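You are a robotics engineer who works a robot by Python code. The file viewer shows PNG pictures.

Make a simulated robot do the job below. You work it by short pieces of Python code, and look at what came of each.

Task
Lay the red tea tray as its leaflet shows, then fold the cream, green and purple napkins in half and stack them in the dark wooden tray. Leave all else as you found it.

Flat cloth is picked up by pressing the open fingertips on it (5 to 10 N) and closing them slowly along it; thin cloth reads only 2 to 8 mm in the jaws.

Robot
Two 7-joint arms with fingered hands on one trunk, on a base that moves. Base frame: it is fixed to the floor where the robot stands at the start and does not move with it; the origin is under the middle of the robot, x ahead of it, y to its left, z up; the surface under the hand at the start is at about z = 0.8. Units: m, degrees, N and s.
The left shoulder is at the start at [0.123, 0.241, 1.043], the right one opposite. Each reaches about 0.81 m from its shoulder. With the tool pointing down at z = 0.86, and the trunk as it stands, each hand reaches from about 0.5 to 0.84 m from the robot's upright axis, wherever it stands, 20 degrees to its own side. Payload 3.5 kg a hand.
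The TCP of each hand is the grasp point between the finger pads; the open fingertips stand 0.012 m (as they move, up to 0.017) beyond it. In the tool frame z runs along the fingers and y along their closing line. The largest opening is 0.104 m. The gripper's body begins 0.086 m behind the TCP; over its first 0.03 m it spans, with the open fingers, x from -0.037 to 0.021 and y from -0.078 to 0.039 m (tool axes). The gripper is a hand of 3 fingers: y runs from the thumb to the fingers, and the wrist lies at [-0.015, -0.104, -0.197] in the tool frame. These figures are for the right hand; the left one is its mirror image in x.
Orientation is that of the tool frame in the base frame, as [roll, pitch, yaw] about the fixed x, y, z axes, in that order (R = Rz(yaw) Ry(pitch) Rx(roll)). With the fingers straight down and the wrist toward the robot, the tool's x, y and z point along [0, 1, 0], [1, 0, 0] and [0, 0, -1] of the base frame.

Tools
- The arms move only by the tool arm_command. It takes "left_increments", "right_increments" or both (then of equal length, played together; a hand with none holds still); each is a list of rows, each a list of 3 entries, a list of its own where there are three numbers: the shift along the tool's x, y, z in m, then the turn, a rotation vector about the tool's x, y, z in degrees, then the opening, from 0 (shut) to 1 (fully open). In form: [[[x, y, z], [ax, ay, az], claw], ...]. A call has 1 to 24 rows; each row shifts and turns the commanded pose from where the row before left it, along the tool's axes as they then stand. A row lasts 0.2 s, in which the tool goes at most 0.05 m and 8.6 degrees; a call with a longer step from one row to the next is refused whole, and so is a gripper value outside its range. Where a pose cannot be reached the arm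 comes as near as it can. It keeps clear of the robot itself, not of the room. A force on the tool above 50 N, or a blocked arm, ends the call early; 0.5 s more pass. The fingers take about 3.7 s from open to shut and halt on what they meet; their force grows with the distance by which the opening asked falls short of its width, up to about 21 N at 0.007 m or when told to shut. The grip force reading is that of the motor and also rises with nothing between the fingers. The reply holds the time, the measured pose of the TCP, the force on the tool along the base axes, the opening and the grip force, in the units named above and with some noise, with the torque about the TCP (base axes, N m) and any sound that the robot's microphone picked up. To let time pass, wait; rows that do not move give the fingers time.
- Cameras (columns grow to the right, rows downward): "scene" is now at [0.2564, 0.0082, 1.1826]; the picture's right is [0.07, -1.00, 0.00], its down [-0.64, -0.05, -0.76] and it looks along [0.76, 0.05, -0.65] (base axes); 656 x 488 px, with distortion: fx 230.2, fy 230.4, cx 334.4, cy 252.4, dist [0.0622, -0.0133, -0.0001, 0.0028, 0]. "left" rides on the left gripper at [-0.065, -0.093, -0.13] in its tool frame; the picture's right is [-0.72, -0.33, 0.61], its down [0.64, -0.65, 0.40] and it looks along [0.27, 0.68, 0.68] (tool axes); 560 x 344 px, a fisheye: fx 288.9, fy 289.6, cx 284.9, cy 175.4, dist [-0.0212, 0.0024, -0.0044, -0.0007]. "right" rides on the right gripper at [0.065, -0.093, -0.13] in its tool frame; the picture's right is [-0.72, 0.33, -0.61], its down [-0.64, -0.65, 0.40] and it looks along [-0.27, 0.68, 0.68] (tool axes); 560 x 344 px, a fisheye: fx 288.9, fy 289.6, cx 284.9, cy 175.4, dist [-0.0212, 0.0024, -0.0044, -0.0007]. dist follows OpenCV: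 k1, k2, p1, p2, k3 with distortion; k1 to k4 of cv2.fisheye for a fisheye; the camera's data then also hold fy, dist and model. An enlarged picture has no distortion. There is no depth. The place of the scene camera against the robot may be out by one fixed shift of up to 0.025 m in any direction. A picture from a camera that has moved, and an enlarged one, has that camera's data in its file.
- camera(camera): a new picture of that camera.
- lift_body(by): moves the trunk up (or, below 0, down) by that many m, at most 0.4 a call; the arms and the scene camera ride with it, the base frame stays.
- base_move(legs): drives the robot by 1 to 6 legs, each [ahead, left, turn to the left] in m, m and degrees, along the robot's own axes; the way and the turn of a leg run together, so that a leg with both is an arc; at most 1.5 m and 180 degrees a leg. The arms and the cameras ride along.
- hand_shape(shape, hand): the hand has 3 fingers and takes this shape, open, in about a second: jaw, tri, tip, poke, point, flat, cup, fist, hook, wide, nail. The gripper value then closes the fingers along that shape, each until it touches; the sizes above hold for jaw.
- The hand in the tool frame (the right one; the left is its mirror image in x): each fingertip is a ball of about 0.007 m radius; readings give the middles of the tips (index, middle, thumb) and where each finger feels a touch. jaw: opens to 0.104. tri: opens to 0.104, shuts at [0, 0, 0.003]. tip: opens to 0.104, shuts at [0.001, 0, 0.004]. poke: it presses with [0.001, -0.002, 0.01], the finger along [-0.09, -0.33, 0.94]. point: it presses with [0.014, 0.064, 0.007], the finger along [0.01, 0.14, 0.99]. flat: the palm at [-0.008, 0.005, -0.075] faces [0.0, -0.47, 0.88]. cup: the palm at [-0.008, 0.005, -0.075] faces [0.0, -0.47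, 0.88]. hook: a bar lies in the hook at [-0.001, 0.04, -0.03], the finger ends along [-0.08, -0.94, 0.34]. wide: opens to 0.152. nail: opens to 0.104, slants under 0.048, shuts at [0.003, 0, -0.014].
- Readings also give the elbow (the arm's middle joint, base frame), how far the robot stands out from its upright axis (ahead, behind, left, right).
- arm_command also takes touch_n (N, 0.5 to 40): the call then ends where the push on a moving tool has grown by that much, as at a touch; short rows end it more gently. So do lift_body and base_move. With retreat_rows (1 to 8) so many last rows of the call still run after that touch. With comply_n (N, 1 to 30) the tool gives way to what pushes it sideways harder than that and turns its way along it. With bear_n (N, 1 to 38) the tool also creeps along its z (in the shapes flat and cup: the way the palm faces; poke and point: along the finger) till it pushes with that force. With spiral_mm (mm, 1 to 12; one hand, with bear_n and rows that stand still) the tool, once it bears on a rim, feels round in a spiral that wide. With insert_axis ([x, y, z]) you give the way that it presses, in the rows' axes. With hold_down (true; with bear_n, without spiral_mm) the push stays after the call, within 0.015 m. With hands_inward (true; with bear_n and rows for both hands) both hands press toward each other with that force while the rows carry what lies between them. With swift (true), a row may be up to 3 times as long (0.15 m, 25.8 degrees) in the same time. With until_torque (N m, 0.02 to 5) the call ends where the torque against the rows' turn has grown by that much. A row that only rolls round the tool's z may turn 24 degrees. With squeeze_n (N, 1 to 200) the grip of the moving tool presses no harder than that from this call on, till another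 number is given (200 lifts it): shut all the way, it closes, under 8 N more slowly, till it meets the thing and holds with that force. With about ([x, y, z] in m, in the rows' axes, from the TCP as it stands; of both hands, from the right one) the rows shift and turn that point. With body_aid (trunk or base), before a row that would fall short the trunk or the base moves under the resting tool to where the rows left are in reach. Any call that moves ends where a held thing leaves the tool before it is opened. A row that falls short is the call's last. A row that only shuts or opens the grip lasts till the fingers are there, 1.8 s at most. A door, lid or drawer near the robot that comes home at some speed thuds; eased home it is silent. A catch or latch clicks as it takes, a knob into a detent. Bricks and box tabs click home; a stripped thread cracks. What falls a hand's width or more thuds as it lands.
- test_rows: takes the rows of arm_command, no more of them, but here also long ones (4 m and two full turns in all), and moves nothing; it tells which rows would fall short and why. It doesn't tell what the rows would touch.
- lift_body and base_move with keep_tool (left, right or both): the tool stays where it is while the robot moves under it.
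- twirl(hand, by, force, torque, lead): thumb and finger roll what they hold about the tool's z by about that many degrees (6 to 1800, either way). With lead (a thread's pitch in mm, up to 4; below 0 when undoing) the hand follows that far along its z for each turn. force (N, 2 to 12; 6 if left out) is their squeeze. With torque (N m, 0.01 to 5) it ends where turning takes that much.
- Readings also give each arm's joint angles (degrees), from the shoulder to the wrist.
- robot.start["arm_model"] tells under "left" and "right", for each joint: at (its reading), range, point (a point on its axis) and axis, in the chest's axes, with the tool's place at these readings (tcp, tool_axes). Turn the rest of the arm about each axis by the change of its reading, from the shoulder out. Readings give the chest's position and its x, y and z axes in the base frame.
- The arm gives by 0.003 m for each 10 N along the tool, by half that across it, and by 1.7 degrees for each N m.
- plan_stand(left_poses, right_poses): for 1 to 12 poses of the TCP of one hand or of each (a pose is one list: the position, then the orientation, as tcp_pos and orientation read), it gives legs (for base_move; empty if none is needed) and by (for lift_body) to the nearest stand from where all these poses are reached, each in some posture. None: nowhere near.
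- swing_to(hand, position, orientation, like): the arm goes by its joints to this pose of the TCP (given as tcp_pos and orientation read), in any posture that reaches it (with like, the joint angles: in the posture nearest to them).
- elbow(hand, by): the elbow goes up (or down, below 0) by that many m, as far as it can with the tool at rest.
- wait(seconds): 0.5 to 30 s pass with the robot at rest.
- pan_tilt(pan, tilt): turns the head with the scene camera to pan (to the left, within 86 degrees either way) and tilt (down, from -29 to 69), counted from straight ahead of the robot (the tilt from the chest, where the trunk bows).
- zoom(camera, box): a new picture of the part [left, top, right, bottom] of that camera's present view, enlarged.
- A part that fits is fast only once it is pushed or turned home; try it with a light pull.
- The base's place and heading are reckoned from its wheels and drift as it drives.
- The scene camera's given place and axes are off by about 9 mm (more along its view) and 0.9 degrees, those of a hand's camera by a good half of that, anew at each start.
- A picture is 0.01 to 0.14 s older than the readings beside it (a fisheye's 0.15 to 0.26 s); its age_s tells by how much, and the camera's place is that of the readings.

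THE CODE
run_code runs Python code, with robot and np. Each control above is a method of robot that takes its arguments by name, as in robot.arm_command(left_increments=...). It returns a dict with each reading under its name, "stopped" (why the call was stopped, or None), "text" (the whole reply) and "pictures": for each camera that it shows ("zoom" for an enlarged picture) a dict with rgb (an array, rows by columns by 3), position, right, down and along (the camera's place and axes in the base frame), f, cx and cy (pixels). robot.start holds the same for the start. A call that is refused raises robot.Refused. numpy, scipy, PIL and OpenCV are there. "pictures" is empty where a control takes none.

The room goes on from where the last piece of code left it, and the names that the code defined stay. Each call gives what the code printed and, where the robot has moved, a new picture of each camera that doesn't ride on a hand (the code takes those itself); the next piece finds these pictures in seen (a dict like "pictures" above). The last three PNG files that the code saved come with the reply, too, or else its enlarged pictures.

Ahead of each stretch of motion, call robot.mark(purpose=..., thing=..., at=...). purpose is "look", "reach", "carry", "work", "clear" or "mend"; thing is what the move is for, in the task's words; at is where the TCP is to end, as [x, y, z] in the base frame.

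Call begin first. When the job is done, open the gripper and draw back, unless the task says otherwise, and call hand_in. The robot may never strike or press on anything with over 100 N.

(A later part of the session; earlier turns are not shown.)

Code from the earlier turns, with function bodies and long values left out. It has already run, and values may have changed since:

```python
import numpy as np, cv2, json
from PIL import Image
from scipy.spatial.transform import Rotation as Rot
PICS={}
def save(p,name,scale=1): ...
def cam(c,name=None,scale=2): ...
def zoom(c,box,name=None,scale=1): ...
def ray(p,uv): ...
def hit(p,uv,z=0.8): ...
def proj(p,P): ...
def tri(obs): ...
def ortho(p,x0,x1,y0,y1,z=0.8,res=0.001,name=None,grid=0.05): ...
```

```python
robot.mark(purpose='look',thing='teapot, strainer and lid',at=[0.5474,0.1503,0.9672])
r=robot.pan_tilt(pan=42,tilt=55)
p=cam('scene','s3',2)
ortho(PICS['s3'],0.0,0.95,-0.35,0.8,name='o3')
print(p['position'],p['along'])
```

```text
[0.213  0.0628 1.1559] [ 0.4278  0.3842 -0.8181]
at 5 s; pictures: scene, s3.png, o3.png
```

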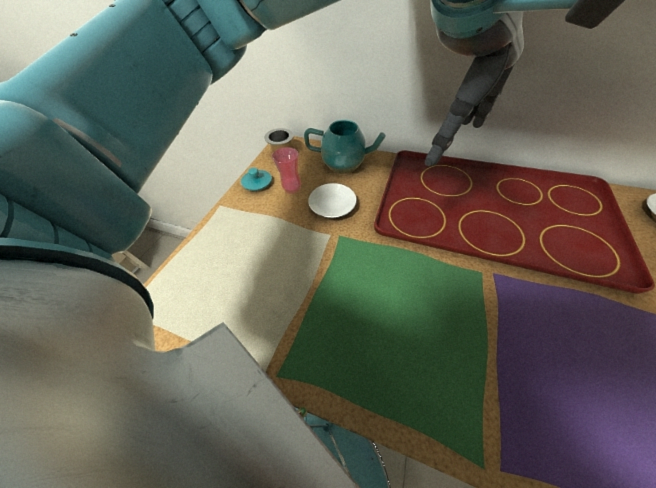

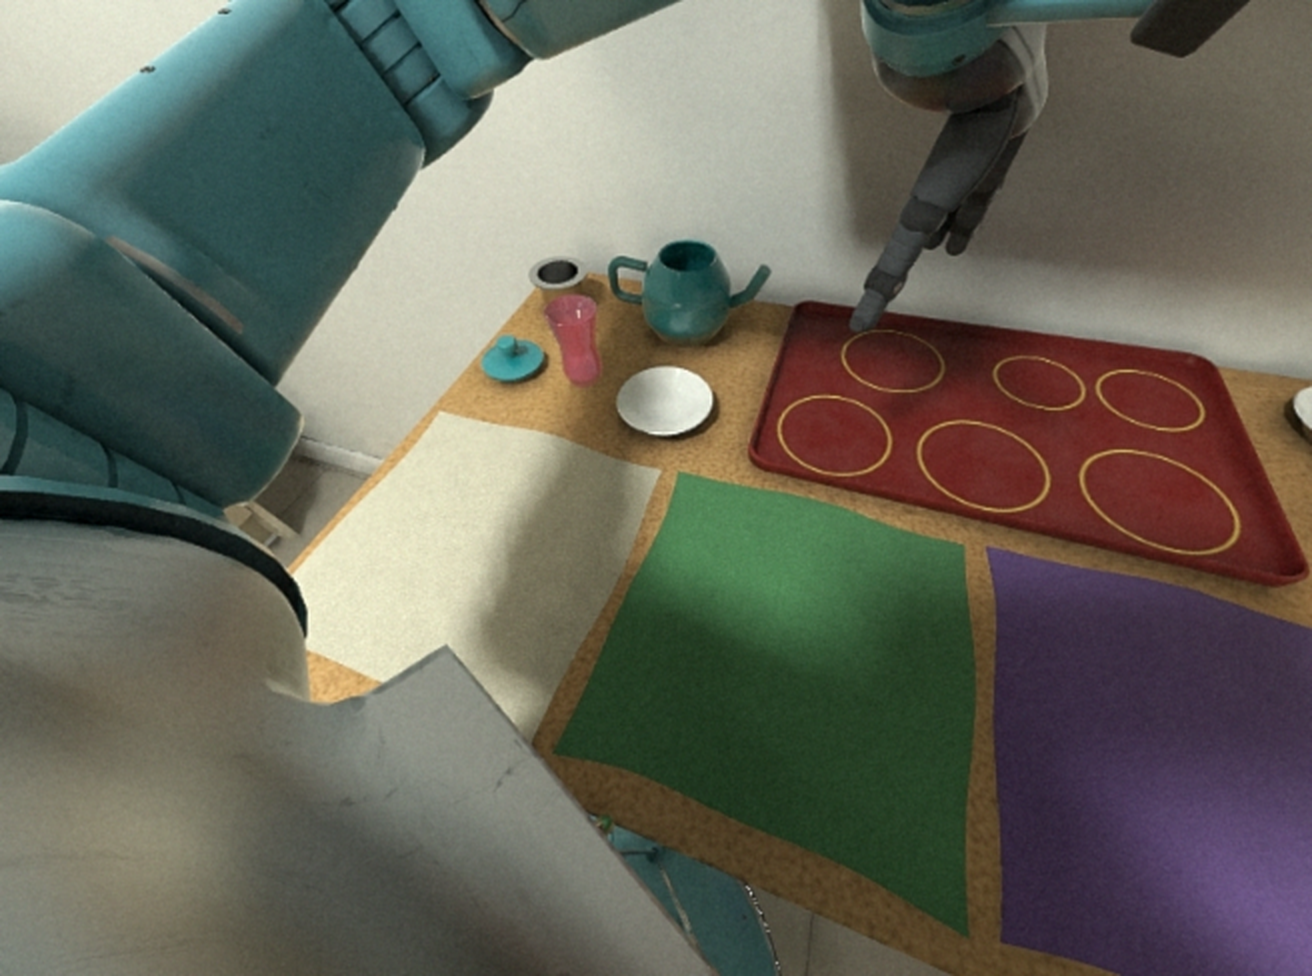

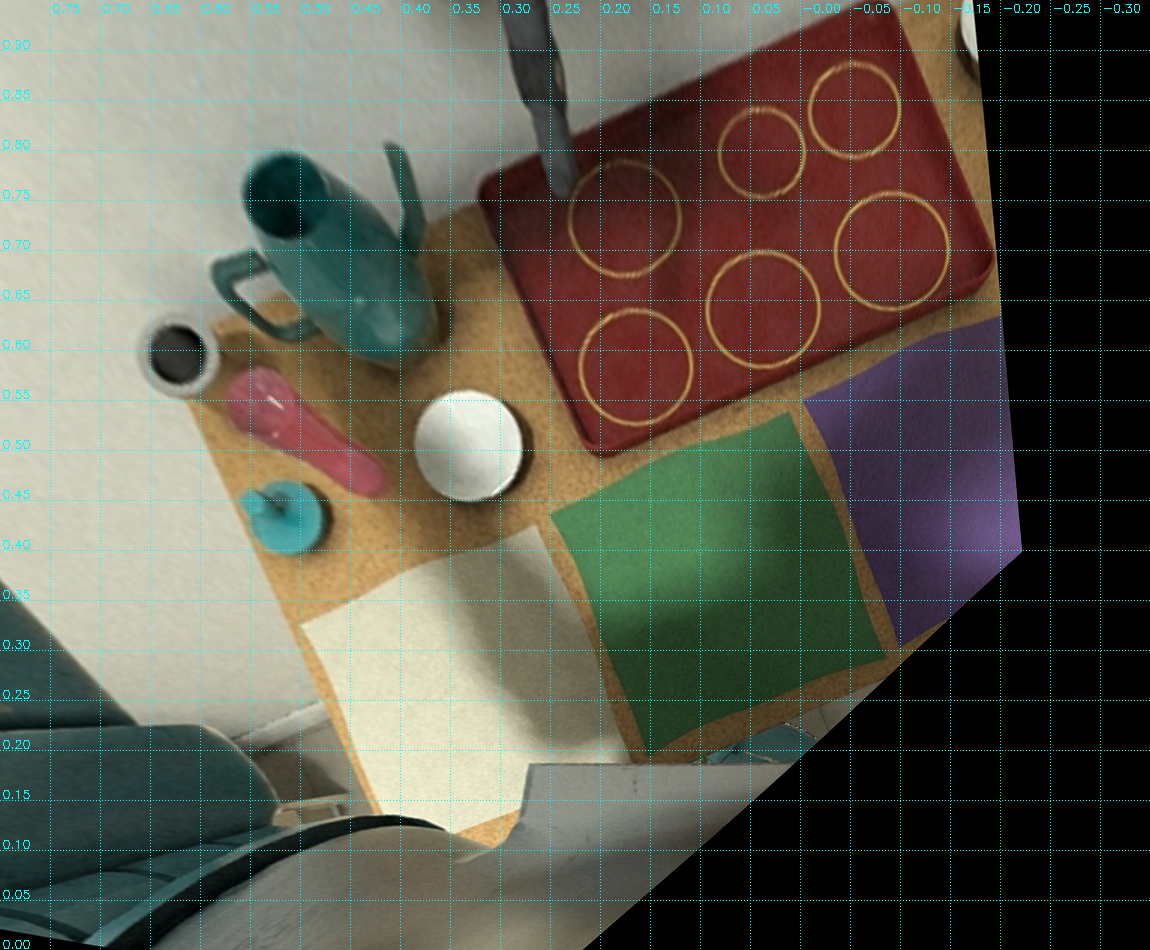

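```python
zoom('scene',[230,110,330,200],'s3a',1.5);zoom('scene',[290,110,400,230],'s3b',1.5);zoom('scene',[400,90,510,175],'s3c',1.5)
PICS['s3d']=zoom('scene',[370,140,540,270]);PICS['s3e']=zoom('scene',[490,160,650,300]);PICS['s3f']=zoom('scene',[130,180,360,390]);PICS['s3g']=zoom('scene',[270,220,520,480])
```

```text
at 5 s; pictures: s3a.png, s3b.png, s3c.png
```

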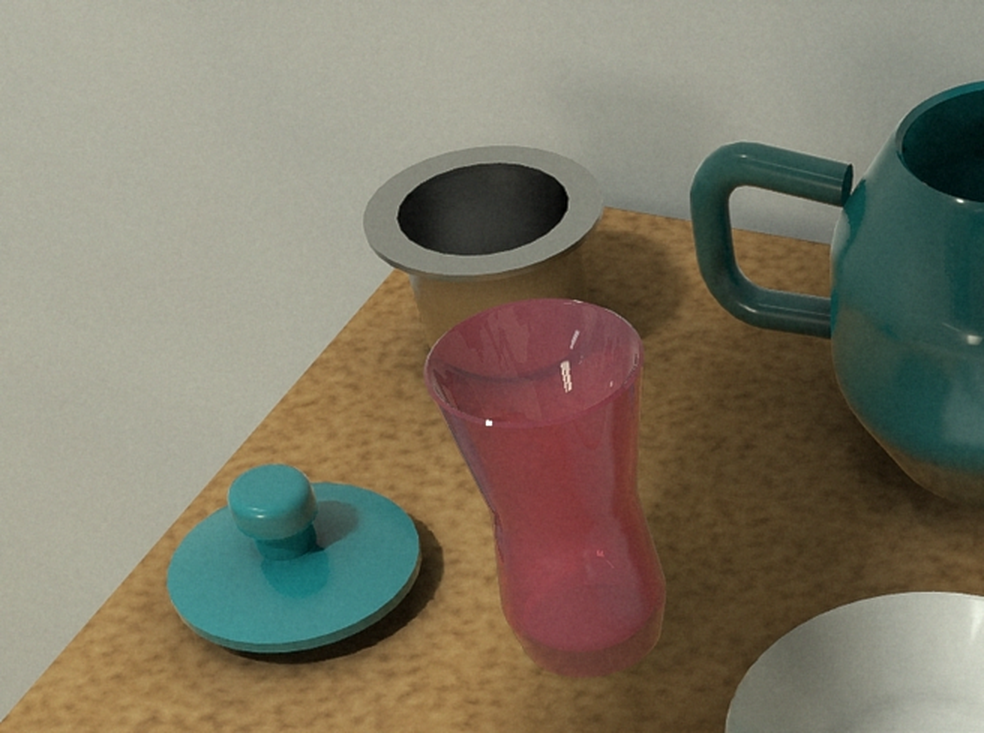

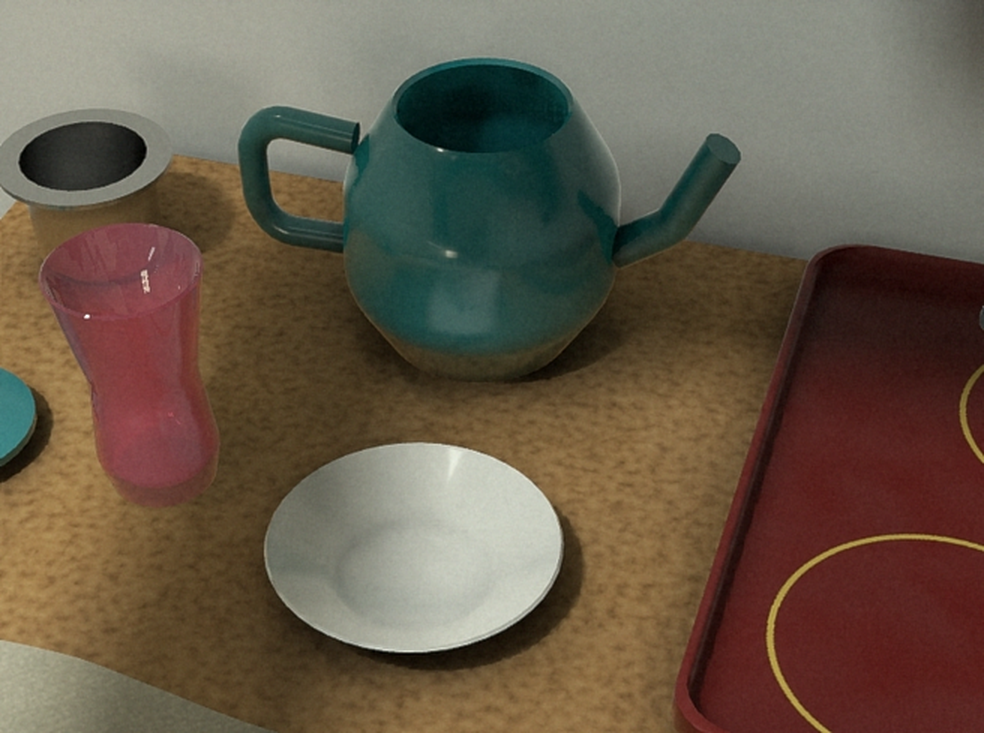

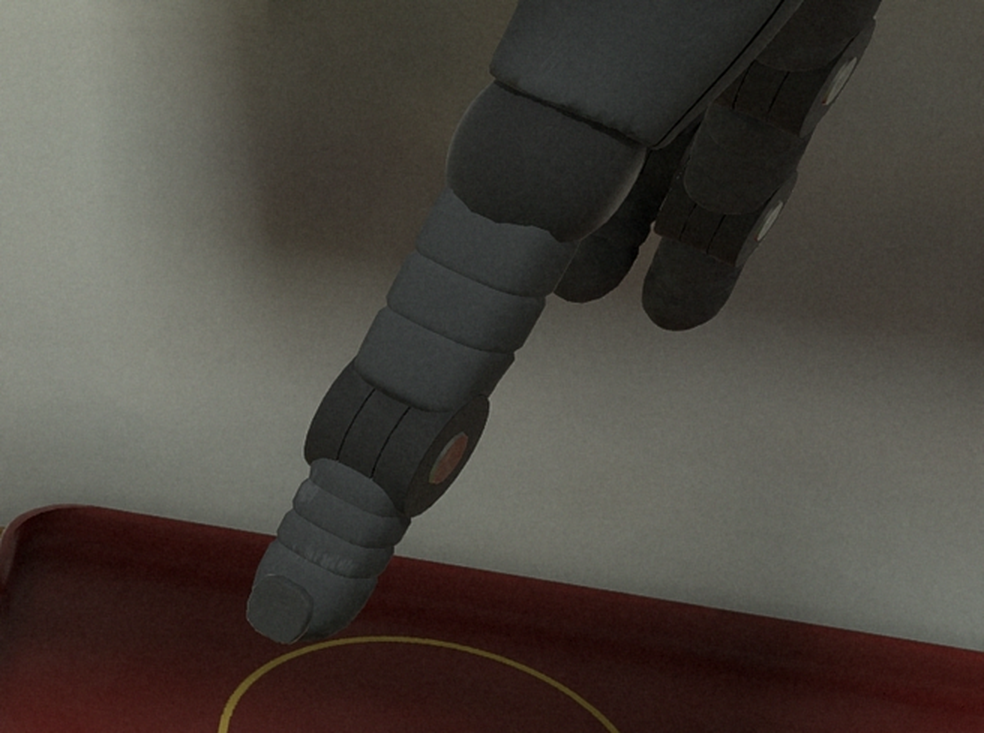

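```python
from scipy.optimize import least_squares
from scipy import ndimage as ndi
def ringpts(p,c0,r0,z=0.8,tol=0.035,n=90):
    # find ring near c0 in ortho image, return pixel coords along ring
    res=0.0005; w=r0+tol
    im=ortho(p,c0[0]-w,c0[0]+w,c0[1]-w,c0[1]+w,z=z,res=res,grid=0).astype(float)
    g=ndi.gaussian_filter(im[...,1]-0.6*im[...,2],1.5); 
    rid=g-ndi.median_filter(g[::2,::2],15).repeat(2,0).repeat(2,1)[:g.shape[0],:g.shape[1]]
    rid=np.clip(rid,0,25)
    best=None
    from scipy.signal import fftconvolve
    for r in np.arange(r0*0.88,r0*1.12,0.001):
        k=int(r/res)+4; yy,xx=np.mgrid[-k:k+1,-k:k+1]; K=(abs(np.hypot(xx,yy)-r/res)<2.5).astype(float);K/=K.sum()
        c=fftconvolve(rid,K,'same'); i=np.unravel_index(c.argmax(),c.shape)
        if best is None or c[i]>best[0]: best=(c[i],i,r)
    _,i,r=best; pts=[]
    for a in np.linspace(0,2*np.pi,n,endpoint=False):
        rr=np.arange(r-0.007,r+0.007,0.00025)/res
        v=ndi.map_coordinates(g,[i[0]+rr*np.cos(a),i[1]+rr*np.sin(a)],order=1)
        red=ndi.map_coordinates(im[...,0]-im[...,1],[i[0]+rr[[0,-1]]*np.cos(a),i[1]+rr[[0,-1]]*np.sin(a)],order=1)
        j=v.argmax(); b=max(v[0],v[-1])
        if v[j]-b<6 or red.min()<15: continue
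        ww=np.clip(v-(b+v[j])/2,0,None); rm=(ww*rr).sum()/ww.sum()
        pts.append([c0[0]+w-(i[0]+rm*np.cos(a))*res,c0[1]+w-(i[1]+rm*np.sin(a))*res,z])
    return (proj(p,pts) if len(pts)>25 else None)
R0={'A':(0.712,0.165,0.054),'B':(0.778,0.031,0.042),'C':(0.82,-0.06,0.044),'D':(0.57,0.155,0.055),'E':(0.626,0.03,0.055),'F':(0.683,-0.097,0.055)}
ROBS=[]
views={'s0':('scene','ABCDEF'),'s1':('scene','C'),'s2':('scene','ABCDEF'),'s3':('scene','ABCDEF'),'l0':('left','ABCDEF'),'r0':('right','ABCEF'),'s2c':('scene','BCEF'),'s2d':('scene','AD'),'s3d':('scene','ADE'),'s3e':('scene','BCF')}
for v,(c,rs) in views.items():
    for k in rs:
        uv=ringpts(PICS[v],R0[k][:2],R0[k][2])
        if uv is None: print(v,k,'none');continue
        P=hit(PICS[v],uv); f=least_squares(lambda q:np.hypot(P[:,0]-q[0],P[:,1]-q[1])-q[2],R0[k],loss='soft_l1',f_scale=0.001)
        print(v,k,len(uv),f.x,np.std(f.fun).round(4))
        ROBS.append((v,c,k,uv))
```

```text
s0 A 85 [0.7141 0.1651 0.054 ] 0.0007
s0 B 88 [0.7786 0.0309 0.0415] 0.0006
s0 C 90 [ 0.8205 -0.0602  0.044 ] 0.0008
s0 D 90 [0.5704 0.1549 0.0546] 0.0004
s0 E 90 [0.6271 0.0298 0.0553] 0.0005
s0 F 90 [ 0.6843 -0.0969  0.0558] 0.0006
s1 C 90 [ 0.8123 -0.0639  0.0437] 0.0003
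s2 A 90 [0.6906 0.1599 0.0518] 0.0007
s2 B 90 [0.7535 0.03   0.0401] 0.0006
s2 C 90 [ 0.7945 -0.0577  0.0424] 0.0007
s2 D 90 [0.5528 0.1509 0.0529] 0.0005
s2 E 90 [0.6086 0.0291 0.0535] 0.0005
s2 F 90 [ 0.665  -0.0941  0.0541] 0.0006
s3 A 84 [0.7318 0.1759 0.0557] 0.0007
s3 B 90 [0.7973 0.0385 0.043 ] 0.0006
s3 C 90 [ 0.8401 -0.0541  0.0455] 0.0007
s3 D 90 [0.5832 0.1644 0.056 ] 0.0005
s3 E 90 [0.641  0.0371 0.0566] 0.0006
s3 F 90 [ 0.6993 -0.0914  0.0571] 0.0007
l0 A 90 [0.6878 0.1694 0.0519] 0.0002
l0 B 87 [0.748  0.0396 0.0399] 0.0002
l0 C 79 [ 0.7869 -0.0476  0.0421] 0.0002
l0 D 90 [0.5503 0.1595 0.053 ] 0.0001
l0 E 90 [0.604  0.0378 0.0533] 0.0001
l0 F 90 [ 0.658  -0.0846  0.0536] 0.0002
r0 A 90 [0.7009 0.1936 0.0534] 0.0003
r0 B 86 [0.7603 0.0609 0.0407] 0.0002
r0 C 80 [ 0.7985 -0.0273  0.0427] 0.0002
r0 E 88 [0.6136 0.059  0.0541] 0.0001
r0 F 80 [ 0.6669 -0.0643  0.054 ] 0.0002
s2c B 90 [0.752  0.0298 0.04  ] 0.0005
s2c C 90 [ 0.7928 -0.058   0.0424] 0.0005
s2c E 90 [0.6074 0.0288 0.0535] 0.0005
s2c F 90 [ 0.6636 -0.0943  0.054 ] 0.0005
s2d A 90 [0.6897 0.1596 0.0518] 0.0006
s2d D 90 [0.552  0.1506 0.0529] 0.0005
s3d A 85 [0.7311 0.1748 0.0558] 0.0006
s3d D 90 [0.5828 0.1635 0.056 ] 0.0005
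s3d E 90 [0.6405 0.0364 0.0565] 0.0005
s3e B 90 [0.7967 0.0377 0.043 ] 0.0006
s3e C 90 [ 0.8394 -0.0548  0.0455] 0.0006
s3e F 90 [ 0.6988 -0.0919  0.057 ] 0.0006
at 5 s; pictures: none, as the robot has not moved
```

```python
CAL={'scene':np.zeros(9),'left':np.zeros(6),'right':np.zeros(6)}
def corr(p,c,cal=None):
    q=(CAL if cal is None else cal)[c]
    R=np.array([p['right'],p['down'],p['along']]).T
    R2=R@Rot.from_rotvec(q[:3]).as_matrix()
    pos=np.array(p['position'])+R@q[3:6]
    if c=='scene': pos=pos+q[6:9]
    o=dict(p); o.update(position=pos,right=R2[:,0],down=R2[:,1],along=R2[:,2]); return o
def RM(o): return Rot.from_euler('xyz',o,degrees=True).as_matrix()
st=robot.start
tipsL=np.array(st['left_tcp_pos'])+np.array(st['left_fingertips'])@RM(st['left_orientation']).T
tipsR=np.array(st['right_tcp_pos'])+np.array(st['right_fingertips'])@RM(st['right_orientation']).T
KOBS=[('s3c','scene',tipsL[0],np.array([686,288])/1.5),('s3c','scene',tipsL[1],np.array([585,262])/1.5),('s3c','scene',tipsL[2],np.array([303,590])/1.5),
('s2','scene',tipsR[0],np.array([605,196])/2),('s2','scene',tipsR[2],np.array([724,237])/2),('s1','scene',tipsR[0],np.array([1162,846])/2)][:5]
def unpack(x):
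    return {'scene':x[:9],'left':x[9:15],'right':x[15:21]},x[21],x[22:40].reshape(6,3)
def resid(x,usek=1):
    cal,z,rg=unpack(x); out=[]
    for v,c,k,uv in ROBS:
        p=corr(PICS[v],c,cal); P=hit(p,uv[::3],z); g=rg['ABCDEF'.index(k)]
        out.append((np.hypot(P[:,0]-g[0],P[:,1]-g[1])-g[2])/0.001)
    for v,c,X,uv in KOBS:
        p=corr(PICS[v],c,cal); d=ray(p,uv)[0]; e=X-p['position']; out.append(usek*(e-d*(e@d))/0.002)
    out.append(x[:3]/np.radians(0.6)); out.append(x[3:6]/0.006); out.append(x[6:9]/0.012)
    for o in (9,15): out.append(x[o:o+3]/np.radians(0.35)); out.append(x[o+3:o+6]/0.003)
    return np.concatenate(out)
x0=np.r_[np.zeros(21),0.8,np.array([R0[k] for k in 'ABCDEF']).ravel()]
for usek in (0,1):
    f=least_squares(resid,x0,args=(usek,),x_scale=0.01)
    cal,z,rg=unpack(f.x)
    print('rms',np.std(f.fun),'z',z)
    for c in cal: print(c,np.degrees(cal[c][:3]),cal[c][3:]*1000)
    print(rg)
    for v,c,X,uv in KOBS:
        print(v,proj(corr(PICS[v],c,cal),X)[0]-uv)
```

```text
rms 0.3937306660239001 z 0.8223243992454005
scene [-0.7186 -0.973   0.6237] [ -5.6738   3.5125  -8.3998  15.9124  -0.6955 -10.7585]
left [-0.0182 -0.3479  0.4104] [-0.6113 -3.1574 -3.304 ]
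right [-0.2546 -0.1735 -0.3532] [-4.1086  0.3467  0.8227]
[[ 0.6749  0.1643  0.0491]
 [ 0.7303  0.0419  0.0375]
 [ 0.7658 -0.0398  0.0394]
 [ 0.5452  0.155   0.05  ]
 [ 0.5951  0.0405  0.05  ]
 [ 0.6448 -0.0737  0.05  ]]
s3c [-22.8016  22.6471]
s3c [-21.603   20.6142]
s3c [-17.043   25.4166]
s2 [5.4909 3.3403]
s2 [6.1906 4.4187]
rms 0.40339861903843977 z 0.8130463362342146
scene [-0.7218 -0.9727  0.6264] [ -5.7513   3.0484  -5.9514   7.369   -1.4982 -11.6072]
left [-0.048  -0.3274  0.4219] [ 1.6239  0.2874 -2.3991]
right [-0.3095 -0.1684 -0.3803] [-2.5258  6.2256  0.9981]
[[ 0.6769  0.1668  0.05  ]
 [ 0.7334  0.0419  0.0382]
 [ 0.7696 -0.0414  0.0401]
 [ 0.5446  0.1574  0.051 ]
 [ 0.5954  0.0405  0.051 ]
 [ 0.6462 -0.0761  0.051 ]]
s3c [-4.0478  1.2618]
s3c [-3.1583 -0.2442]
s3c [5.1828 0.2957]
s2 [1.4162 0.5489]
s2 [1.1184 1.0932]
at 5 s; pictures: none, as the robot has not moved
```

```python
CAL.update({k:v.copy() for k,v in cal.items()}); RINGS={k:rg[i].copy() for i,k in enumerate('ABCDEF')}; ZTRAY=z
def C(n):
    c='left' if n[0]=='l' else 'right' if n[0]=='r' else 'scene'
    return corr(PICS[n],c)
print('shelf corner bottom',tri([(C('s0'),(504,82)),(C('s1'),(451,320.5)),(C('s2'),(189.5,20.5))]))
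print('shelf corner top',tri([(C('s0'),(509,67)),(C('s1'),(451,311.5)),(C('s2'),(183,1.5))]))
ZT=0.809
print('table corners',hit(C('s2b'),np.array([[940,410],[0,188]])/1.5,ZT),hit(C('s2a'),np.array([[590,196],[0,512]])/1.5,ZT),hit(C('s3a'),np.array([[606,207],[0,720],[395,268]])/1.5,ZT))
print('front edge',hit(C('s2'),np.array([[857,378],[760,630],[632,975]])/2,ZT),hit(C('s3'),np.array([[600,818],[950,968]])/2,ZT))
print('wall corner',tri([(C('s1'),(463,300)),(C('s1'),(463,400))]) if 0 else '', hit(C('s1'),[(463.5,398)],ZT))
ortho(C('s3'),0.0,0.95,-0.35,0.8,z=ZT,name='o3');ortho(C('s2'),0.2,1.05,-0.75,0.3,z=ZT,name='o2')
```

```text
shelf corner bottom (array([ 0.7042, -0.1988,  1.1238]), [0.0007964445122143537, 0.0007000271148055926, 0.0008986934686422998])
shelf corner top (array([ 0.7045, -0.1987,  1.1404]), [0.00037602403128371854, 0.0007120657040763778, 0.0004674172196584453])
table corners [[ 0.4797 -0.58    0.809 ]
 [ 0.8272 -0.4294  0.809 ]] [[ 0.9488 -0.377   0.809 ]
 [ 0.8779 -0.1082  0.809 ]] [[0.5885 0.5564 0.809 ]
 [0.3234 0.4964 0.809 ]
 [0.5213 0.5815 0.809 ]]
front edge [[ 0.4792 -0.5751  0.809 ]
 [ 0.3187 -0.2215  0.809 ]
 [ 0.2327 -0.0282  0.809 ]] [[ 0.1834  0.1009  0.809 ]
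 [ 0.262  -0.0745  0.809 ]]
wall corner  [[ 0.9873 -0.3618  0.809 ]]
at 5 s; pictures: o3.png, o2.png
```

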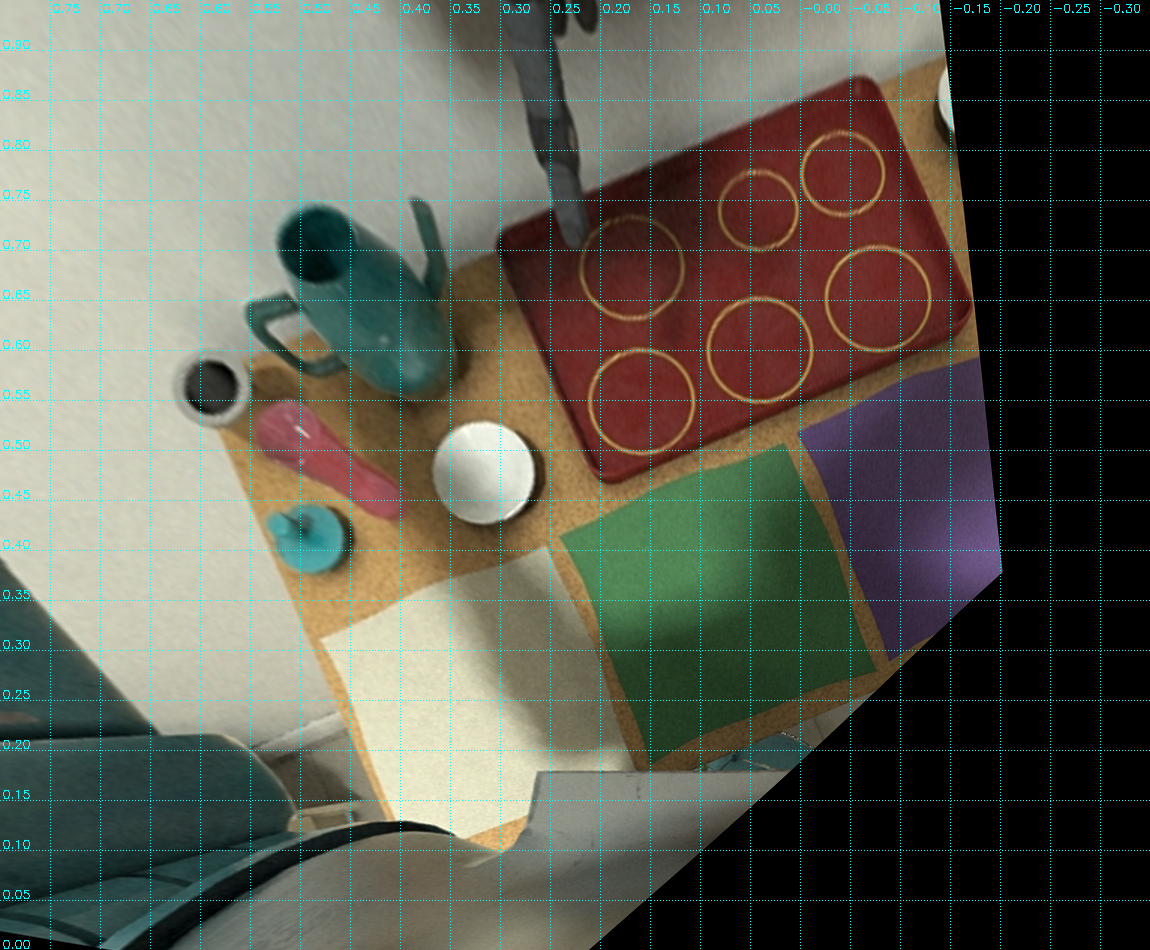

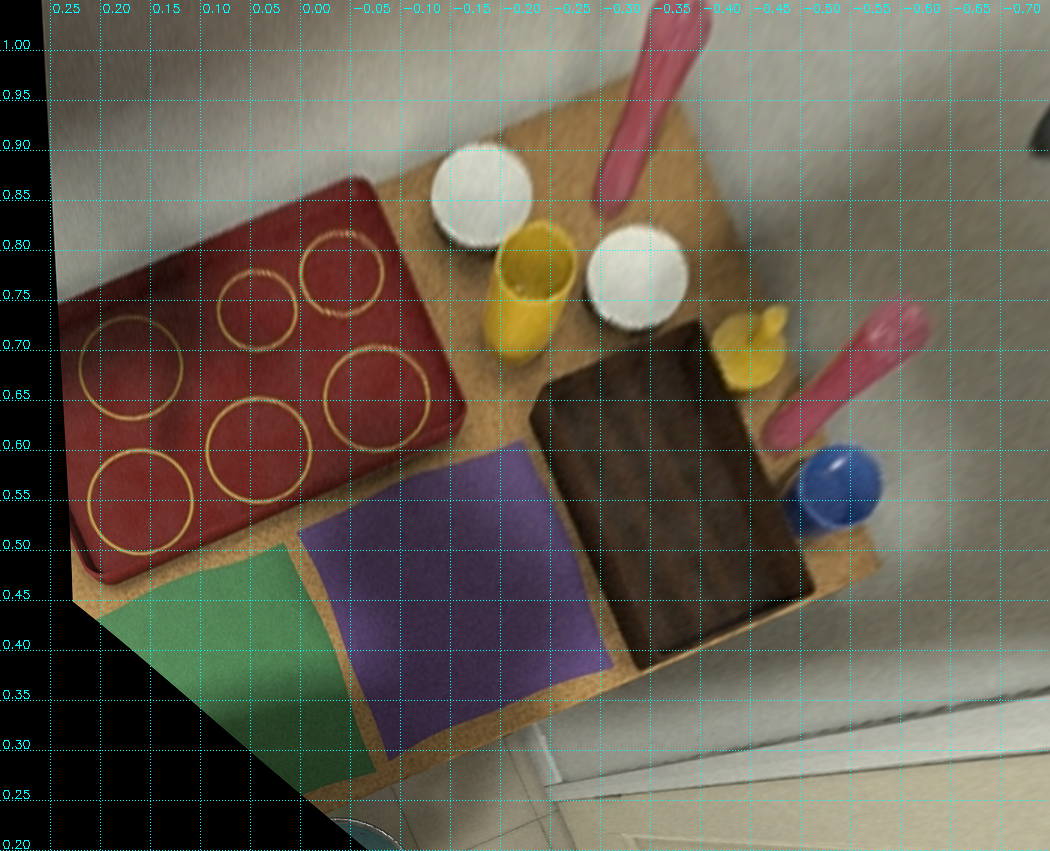

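```python
TH=np.radians(23.6)
RT=Rot.from_euler('z',TH).as_matrix()
def toT(P): return np.array(P)@RT
def toB(P): return np.array(P)@RT.T
print('skirting right',toT(hit(C('s2'),np.array([[838,665],[765,635]])/2,0)),'back',toT(hit(C('s3'),np.array([[372,478],[305,460]])/2,0)))
print({k:toT([g[0],g[1],0])[:2] for k,g in RINGS.items()})
def circ(c,r,n=72):
    a=np.linspace(0,2*np.pi,n,endpoint=False); return np.c_[c[0]+r*np.cos(a),c[1]+r*np.sin(a),np.full(n,c[2])]
def fitc(obs,z=None,z0=0.85,r=None):
    # obs: list of (pic,uv)
    def rs(q):
        out=[]
        for p,uv in obs:
            P=hit(p,uv,q[2] if z is None else z); out.append(np.hypot(P[:,0]-q[0],P[:,1]-q[1])-(q[3] if r is None else r))
        return np.concatenate(out)
    P=hit(obs[0][0],obs[0][1],z0 if z is None else z)
    f=least_squares(rs,[P[:,0].mean(),P[:,1].mean(),z0 if z is None else z,0.03],loss='soft_l1',f_scale=0.001,x_scale=0.01)
    q=f.x
    if z is not None:q[2]=z
    if r is not None:q[3]=r
    return q,float(np.std(f.fun))
def crop(n,box,s=6,name=None):
    im=Image.fromarray(PICS[n]['rgb']).crop(box); im=im.resize((im.width*s,im.height*s),Image.BICUBIC); im.save((name or 'crop')+'.png')
crop('s0',(0,220,230,390),6,'c1');crop('s0',(395,175,656,330),5,'c2');crop('r0',(170,55,340,344),4,'c3')
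```

```text
skirting right [[ 0.0395 -0.7529  0.    ]
 [ 0.2272 -0.7479  0.    ]] back [[0.772  1.1614 0.    ]
 [0.7689 1.4099 0.    ]]
{'A': array([ 0.6871, -0.1181]), 'B': array([ 0.6889, -0.2552]), 'C': array([ 0.6887, -0.3461]), 'D': array([ 0.562 , -0.0738]), 'E': array([ 0.5618, -0.2013]), 'F': array([ 0.5617, -0.3284])}
at 5 s; pictures: c1.png, c2.png, c3.png
```

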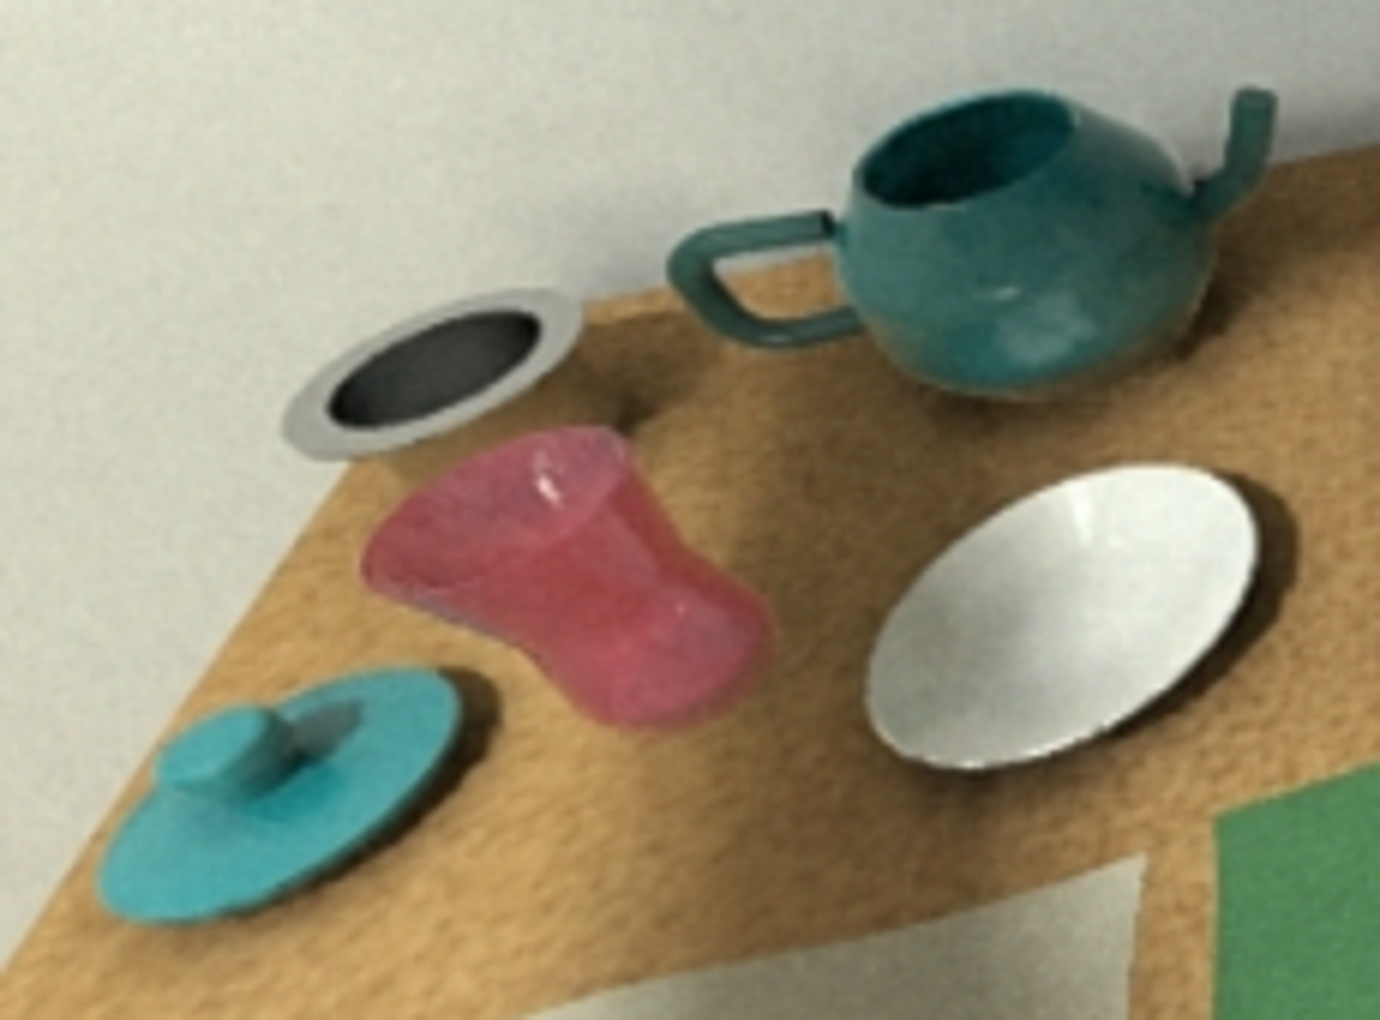

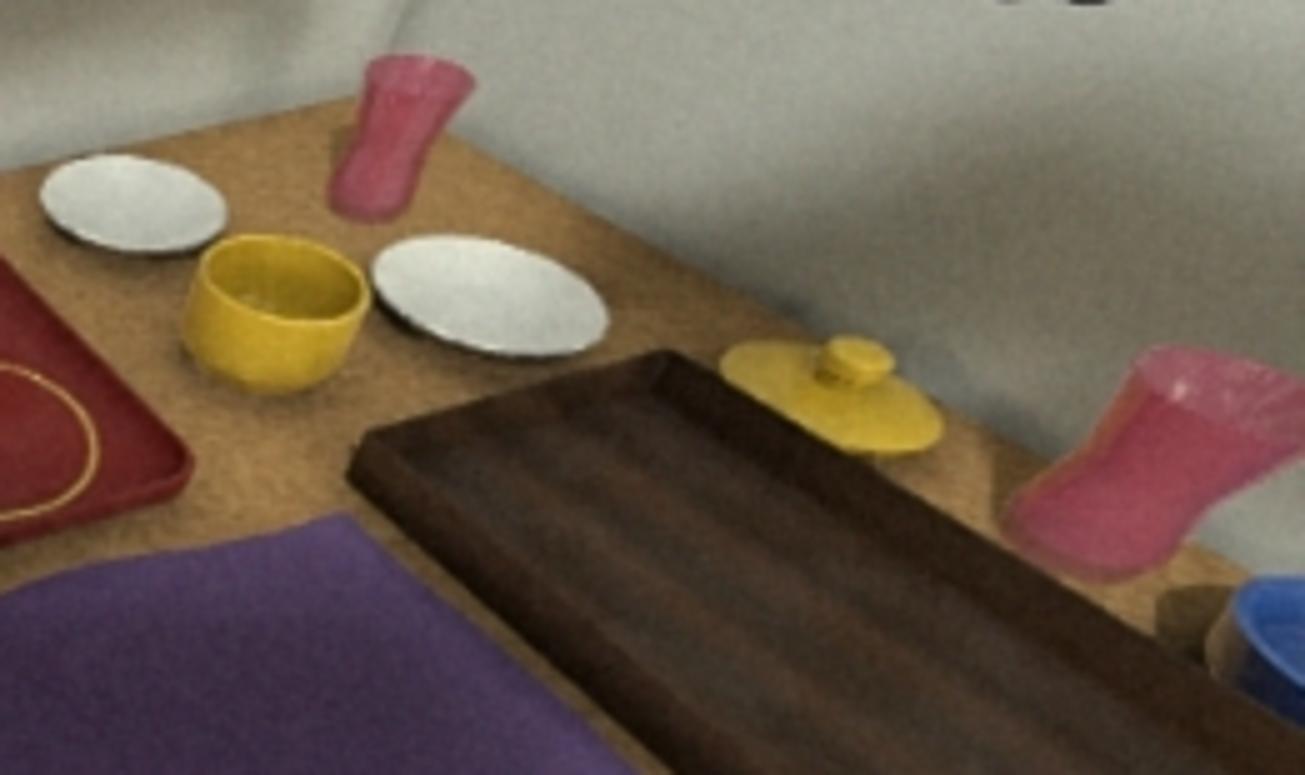

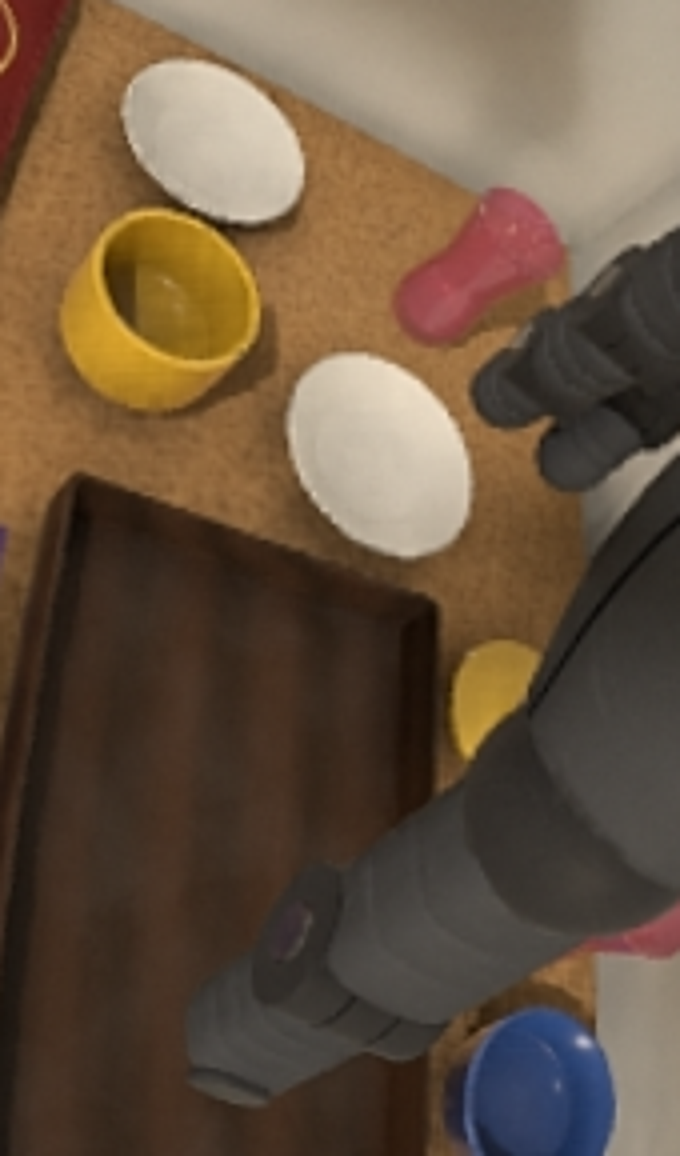

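```python
def px(pts,s,o=(0,0)): return (np.array(pts,float)+0.5)/s-0.5+np.array(o)
c1=lambda p:(C('s0'),px(p,6,(0,220))); c2=lambda p:(C('s0'),px(p,5,(395,175))); c3=lambda p:(C('r0'),px(p,4,(170,55)))
Z=lambda n,p:(C(n),px(p,1.5))
def edgepts(p,q,w=3,n=60,thr=8):
    P=circ(q[:3],q[3],n); uv=proj(p,P); t=np.roll(uv,-1,0)-np.roll(uv,1,0); nn=np.c_[t[:,1],-t[:,0]]; nn/=np.linalg.norm(nn,axis=1,keepdims=True)
    im=ndi.gaussian_filter(p['rgb'].astype(float),(0.7,0.7,0)); s=np.arange(-w,w+.01,0.2); out=[]
    for a,b in zip(uv,nn):
        xy=a+s[:,None]*b
        if xy.min()<1 or xy[:,0].max()>im.shape[1]-2 or xy[:,1].max()>im.shape[0]-2: continue
        v=np.stack([ndi.map_coordinates(im[...,c],[xy[:,1],xy[:,0]],order=1) for c in range(3)],1)
        g=np.linalg.norm(np.gradient(ndi.gaussian_filter1d(v,2,axis=0),axis=0),axis=1)*5; j=g.argmax()
        if g[j]>thr and 0<j<len(s)-1: out.append(xy[j])
    return np.array(out)
OB={}
def meas(name,obs,refine=True,**k):
    q,e=fitc(obs,**k); q0=q.copy()
    if refine:
        for it in range(2):
            o2=[]
            for p,uv in obs:
                ee=edgepts(p,q,w=4 if 'model' not in p else 1.5)
                o2.append((p,np.r_[ee,uv] if len(ee)>5 else uv))
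            q,e=fitc(o2,z0=q[2],**{a:b for a,b in k.items() if a!='z0'})
    OB[name]=q; print('%-10s'%name,'B',q[:3],'T',toT(q[:3])[:2],'r %.4f h %.4f e %.4f'%(q[3],q[2]-ZT,e),'| manual',q0[2:])
meas('strainer',[Z('s3a',[(364,222),(605,195),(500,146),(460,276),(400,172),(560,253)]),c1([(283,430),(585,315),(515,288),(330,463),(400,320),(480,410)])])
meas('strain_in',[Z('s3a',[(398,218),(568,202),(497,163),(470,255)]),c1([(327,412),(541,328),(497,310),(365,430)])])
meas('glass1',[Z('s3a',[(426,373),(643,350),(550,298),(520,427),(470,315)]),c1([(361,565),(633,455),(585,426),(400,600),(470,463)])],refine=False)
meas('tlid',[Z('s3a',[(168,575),(420,545),(340,484),(270,645),(380,603)]),c1([(99,890),(461,705),(405,668),(165,922),(320,865)])])
meas('tknob',[Z('s3a',[(229,497),(314,490),(275,464),(268,520)]),c1([(156,775),(280,725),(245,706),(195,792)])],refine=False)
meas('pot',[Z('s3b',[(391,110),(574,100),(482,58),(480,157)]),c1([(850,185),(1083,118),(1020,89),(905,214)])],refine=False)
meas('saucer1',[Z('s3b',[(265,550),(563,545),(420,443),(415,652),(300,480),(520,620)]),c1([(868,695),(1257,540),(1160,465),(965,769),(990,522),(1130,710)])])
meas('saucer2',[Z('s2a',[(87,495),(384,437),(280,386),(190,550)]),c2([(40,197),(227,213),(115,155),(155,254)]),c3([(122,115),(304,172),(185,59),(245,224)])])
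meas('saucer3',[Z('s2a',[(597,412),(875,395),(760,327),(720,478)]),c2([(372,272),(608,320),(455,235),(530,357)]),c3([(288,430),(471,485),(355,353),(405,557)])])
meas('ybowl',[Z('s2a',[(346,510),(588,470),(495,422),(430,557)]),c2([(200,268),(370,292),(260,234),(310,323)]),c3([(93,268),(261,308),(155,209),(200,372)])])
meas('glass3',[Z('s2a',[(436,148),(585,125),(530,104),(490,168)]),c2([(365,68),(476,82),(405,55),(440,97)]),c3([(480,207),(565,245),(503,187)])],refine=False)
meas('glass2',[Z('s2b',[(401,150),(557,158),(478,117),(480,189)]),c2([(1133,368),(1175,345),(1240,360),(1230,420)])],refine=False)
meas('ylid',[Z('s2b',[(138,298),(335,298),(270,251),(255,350),(175,260)]),c2([(720,362),(943,430),(770,341),(895,455)]),c3([(452,700),(505,640),(470,655)])])
meas('yknob',[Z('s2b',[(206,242),(265,242),(235,225),(235,256)]),c2([(825,348),(893,360),(850,337),(868,372)])],refine=False)
meas('bbowl',[Z('s2b',[(559,350),(795,365),(665,293),(690,420)]),c2([(1230,610),(1280,576),(1260,660)]),c3([(466,1100),(614,1095),(540,1009)])])
```

```text
strainer   B [0.5179 0.5211 0.8518] T [0.6833 0.2702] r 0.0338 h 0.0428 e 0.0011 | manual [0.8519 0.0343]
strain_in  B [0.5204 0.525  0.8496] T [0.6871 0.2728] r 0.0242 h 0.0406 e 0.0007 | manual [0.8512 0.0242]
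glass1     B [0.4447 0.4037 0.8893] T [0.5692 0.1919] r 0.0251 h 0.0803 e 0.0004 | manual [0.8893 0.0251]
tlid       B [0.4058 0.4769 0.8199] T [0.5628 0.2745] r 0.0332 h 0.0109 e 0.0005 | manual [0.8192 0.0332]
tknob      B [0.4032 0.4691 0.8459] T [0.5573 0.2684] r 0.0112 h 0.0369 e 0.0006 | manual [0.8459 0.0112]
pot        B [0.5823 0.3768 0.893 ] T [0.6845 0.1122] r 0.0314 h 0.0840 e 0.0005 | manual [0.893  0.0314]
saucer1    B [0.4627 0.302  0.8278] T [0.5449 0.0915] r 0.0478 h 0.0188 e 0.0005 | manual [0.828  0.0476]
saucer2    B [ 0.8236 -0.1754  0.8259] T [ 0.6844 -0.4905] r 0.0482 h 0.0169 e 0.0009 | manual [0.8255 0.0486]
saucer3    B [ 0.7457 -0.3232  0.8259] T [ 0.5539 -0.5947] r 0.0481 h 0.0169 e 0.0008 | manual [0.8256 0.0483]
ybowl      B [ 0.7103 -0.2124  0.8576] T [ 0.5658 -0.4789] r 0.0342 h 0.0486 e 0.0013 | manual [0.8568 0.0353]
glass3     B [ 0.853  -0.3102  0.8851] T [ 0.6575 -0.6258] r 0.0254 h 0.0761 e 0.0010 | manual [0.8851 0.0254]
glass2     B [ 0.6181 -0.4866  0.881 ] T [ 0.3715 -0.6934] r 0.0252 h 0.0720 e 0.0021 | manual [0.881  0.0252]
ylid       B [ 0.687  -0.4377  0.8179] T [ 0.4543 -0.6761] r 0.0361 h 0.0089 e 0.0013 | manual [0.8151 0.0367]
yknob      B [ 0.6931 -0.4434  0.835 ] T [ 0.4576 -0.6838] r 0.0113 h 0.0260 e 0.0007 | manual [0.835  0.0113]
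bbowl      B [ 0.5346 -0.4988  0.8386] T [ 0.2902 -0.6711] r 0.0380 h 0.0296 e 0.0007 | manual [0.8374 0.0381]
at 5 s; pictures: none, as the robot has not moved
```

```python
AM=robot.start['arm_model']
def fk(h,q,chest=None):
    m=AM[h]; R=np.eye(3); t=np.zeros(3); pts=[];axs=[]
    for i in range(7):
        a=np.array(m['axis'][i]);a=a/np.linalg.norm(a);p=np.array(m['point'][i])
        pts.append(R@p+t);axs.append(R@a)
        Ri=Rot.from_rotvec(a*np.radians(q[i]-m['at'][i])).as_matrix()
        t=R@(p-Ri@p)+t; R=R@Ri
    tcp=R@np.array(m['tcp'])+t; Rt=R@np.array(m['tool_axes']).T
    cp,cR=chest if chest is not None else CHEST
    return np.array(pts)@cR.T+cp,np.array(axs)@cR.T,cR@tcp+cp,cR@Rt
CHEST=(np.array(st['chest position']),np.array(st['chest axes']).T)
pts,axs,tcp,Rt=fk('left',st['left_joint angles']);print(pts,axs,tcp,Rt)
def draw(p,curves,name,scale=2,cols=None):
    im=cv2.resize(p['rgb'],None,fx=scale,fy=scale,interpolation=cv2.INTER_CUBIC)
    for i,cv in enumerate(curves):
        uv=(proj(p,cv)+0.5)*scale-0.5
        col=(cols[i] if cols else [(255,0,0),(0,255,0),(255,255,0),(255,0,255),(0,128,255)][i%5])
        uv=np.clip(uv,-5000,5000)
        if len(uv)==1: cv2.circle(im,tuple(int(round(a)) for a in uv[0]),3,col,-1)
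        else: cv2.polylines(im,[np.round(uv*8).astype(np.int32)],False,col,1,cv2.LINE_AA,3)
    Image.fromarray(im).save(name+'.png')
def sph(p,c,r):
    d=c-p['position'];L=np.linalg.norm(d);d=d/L;a=np.cross(d,[0,0,1]);a/=np.linalg.norm(a);b=np.cross(d,a)
    t=np.linspace(0,2*np.pi,50); return c-d*r*r/L+r*np.sqrt(1-r*r/L/L)*(np.outer(np.cos(t),a)+np.outer(np.sin(t),b))
for n in ['s0','s1']:
    p=C(n); draw(p,[sph(p,pts[5],0.04),sph(p,pts[5],0.06),np.linspace(pts[5]-0.06*axs[5],pts[5]+0.06*axs[5],13),np.linspace(pts[5],pts[5]-0.12*axs[6],13),np.linspace(pts[4],pts[5],20),[pts[5]],[pts[6]],sph(p,tcp+Rt@[-0.065,-0.093,-0.13],0.02)],'w'+n)
# right hand finger joints in tool frame
Rr=RM(st['right_orientation']);pr=np.array(st['right_tcp_pos'])
def ontool(p,uv,x):
    d=ray(p,uv)@Rr;o=(p['position']-pr)@Rr; return o+d*((x-o[0])/d[:,0])[:,None]
print(ontool(C('s2'),px([(604,130),(601,175),(605,196),(603,50),(595,20)],2),0.012));print(ontool(C('s2'),px([(714,197),(703,115),(724,237),(680,10)],2),0.006))
print(robot.test_rows(left_increments=[[[0.1,0.0,0.05],[0,0,0],1]]))
```

```text
[[0.1226 0.1735 1.0426]
 [0.1226 0.2405 1.0426]
 [0.1905 0.3    1.0485]
 [0.366  0.4183 1.0732]
 [0.4089 0.3422 1.1069]
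 [0.443  0.1651 1.1642]
 [0.476  0.165  1.1203]] [[ 0.     -1.      0.    ]
 [-0.0875  0.      0.9962]
 [-0.7507 -0.6574 -0.0659]
 [ 0.2938 -0.2428 -0.9245]
 [-0.1798  0.9359 -0.3029]
 [-0.7549 -0.3287 -0.5675]
 [-0.6009  0.      0.7993]] [0.5472 0.1499 0.9669] [[ 0.0002  1.     -0.0011]
 [ 1.     -0.0001  0.    ]
 [ 0.     -0.0011 -1.    ]]
[[ 0.012   0.0458 -0.0361]
 [ 0.012   0.0552 -0.011 ]
 [ 0.012   0.0529  0.0008]
 [ 0.012   0.0387 -0.0718]
 [ 0.012   0.044  -0.0831]]
[[ 0.006  -0.0527 -0.0187]
 [ 0.006  -0.0412 -0.0525]
 [ 0.006  -0.063  -0.0008]
 [ 0.006  -0.0222 -0.0883]]
{'stopped': None, 'text': 'every row is in reach\nleft fingertips at the last pose, as now bent (base frame): [[0.605, 0.244, 0.914], [0.606, 0.261, 0.913], [0.488, 0.25, 0.915]]', 'every row is in reach': '', 'left fingertips at the last pose, as now bent (base frame)': [[0.605, 0.244, 0.914], [0.606, 0.261, 0.913], [0.488, 0.25, 0.915]], 'pictures': {}}
at 5 s; pictures: scene, ws0.png, ws1.png
```

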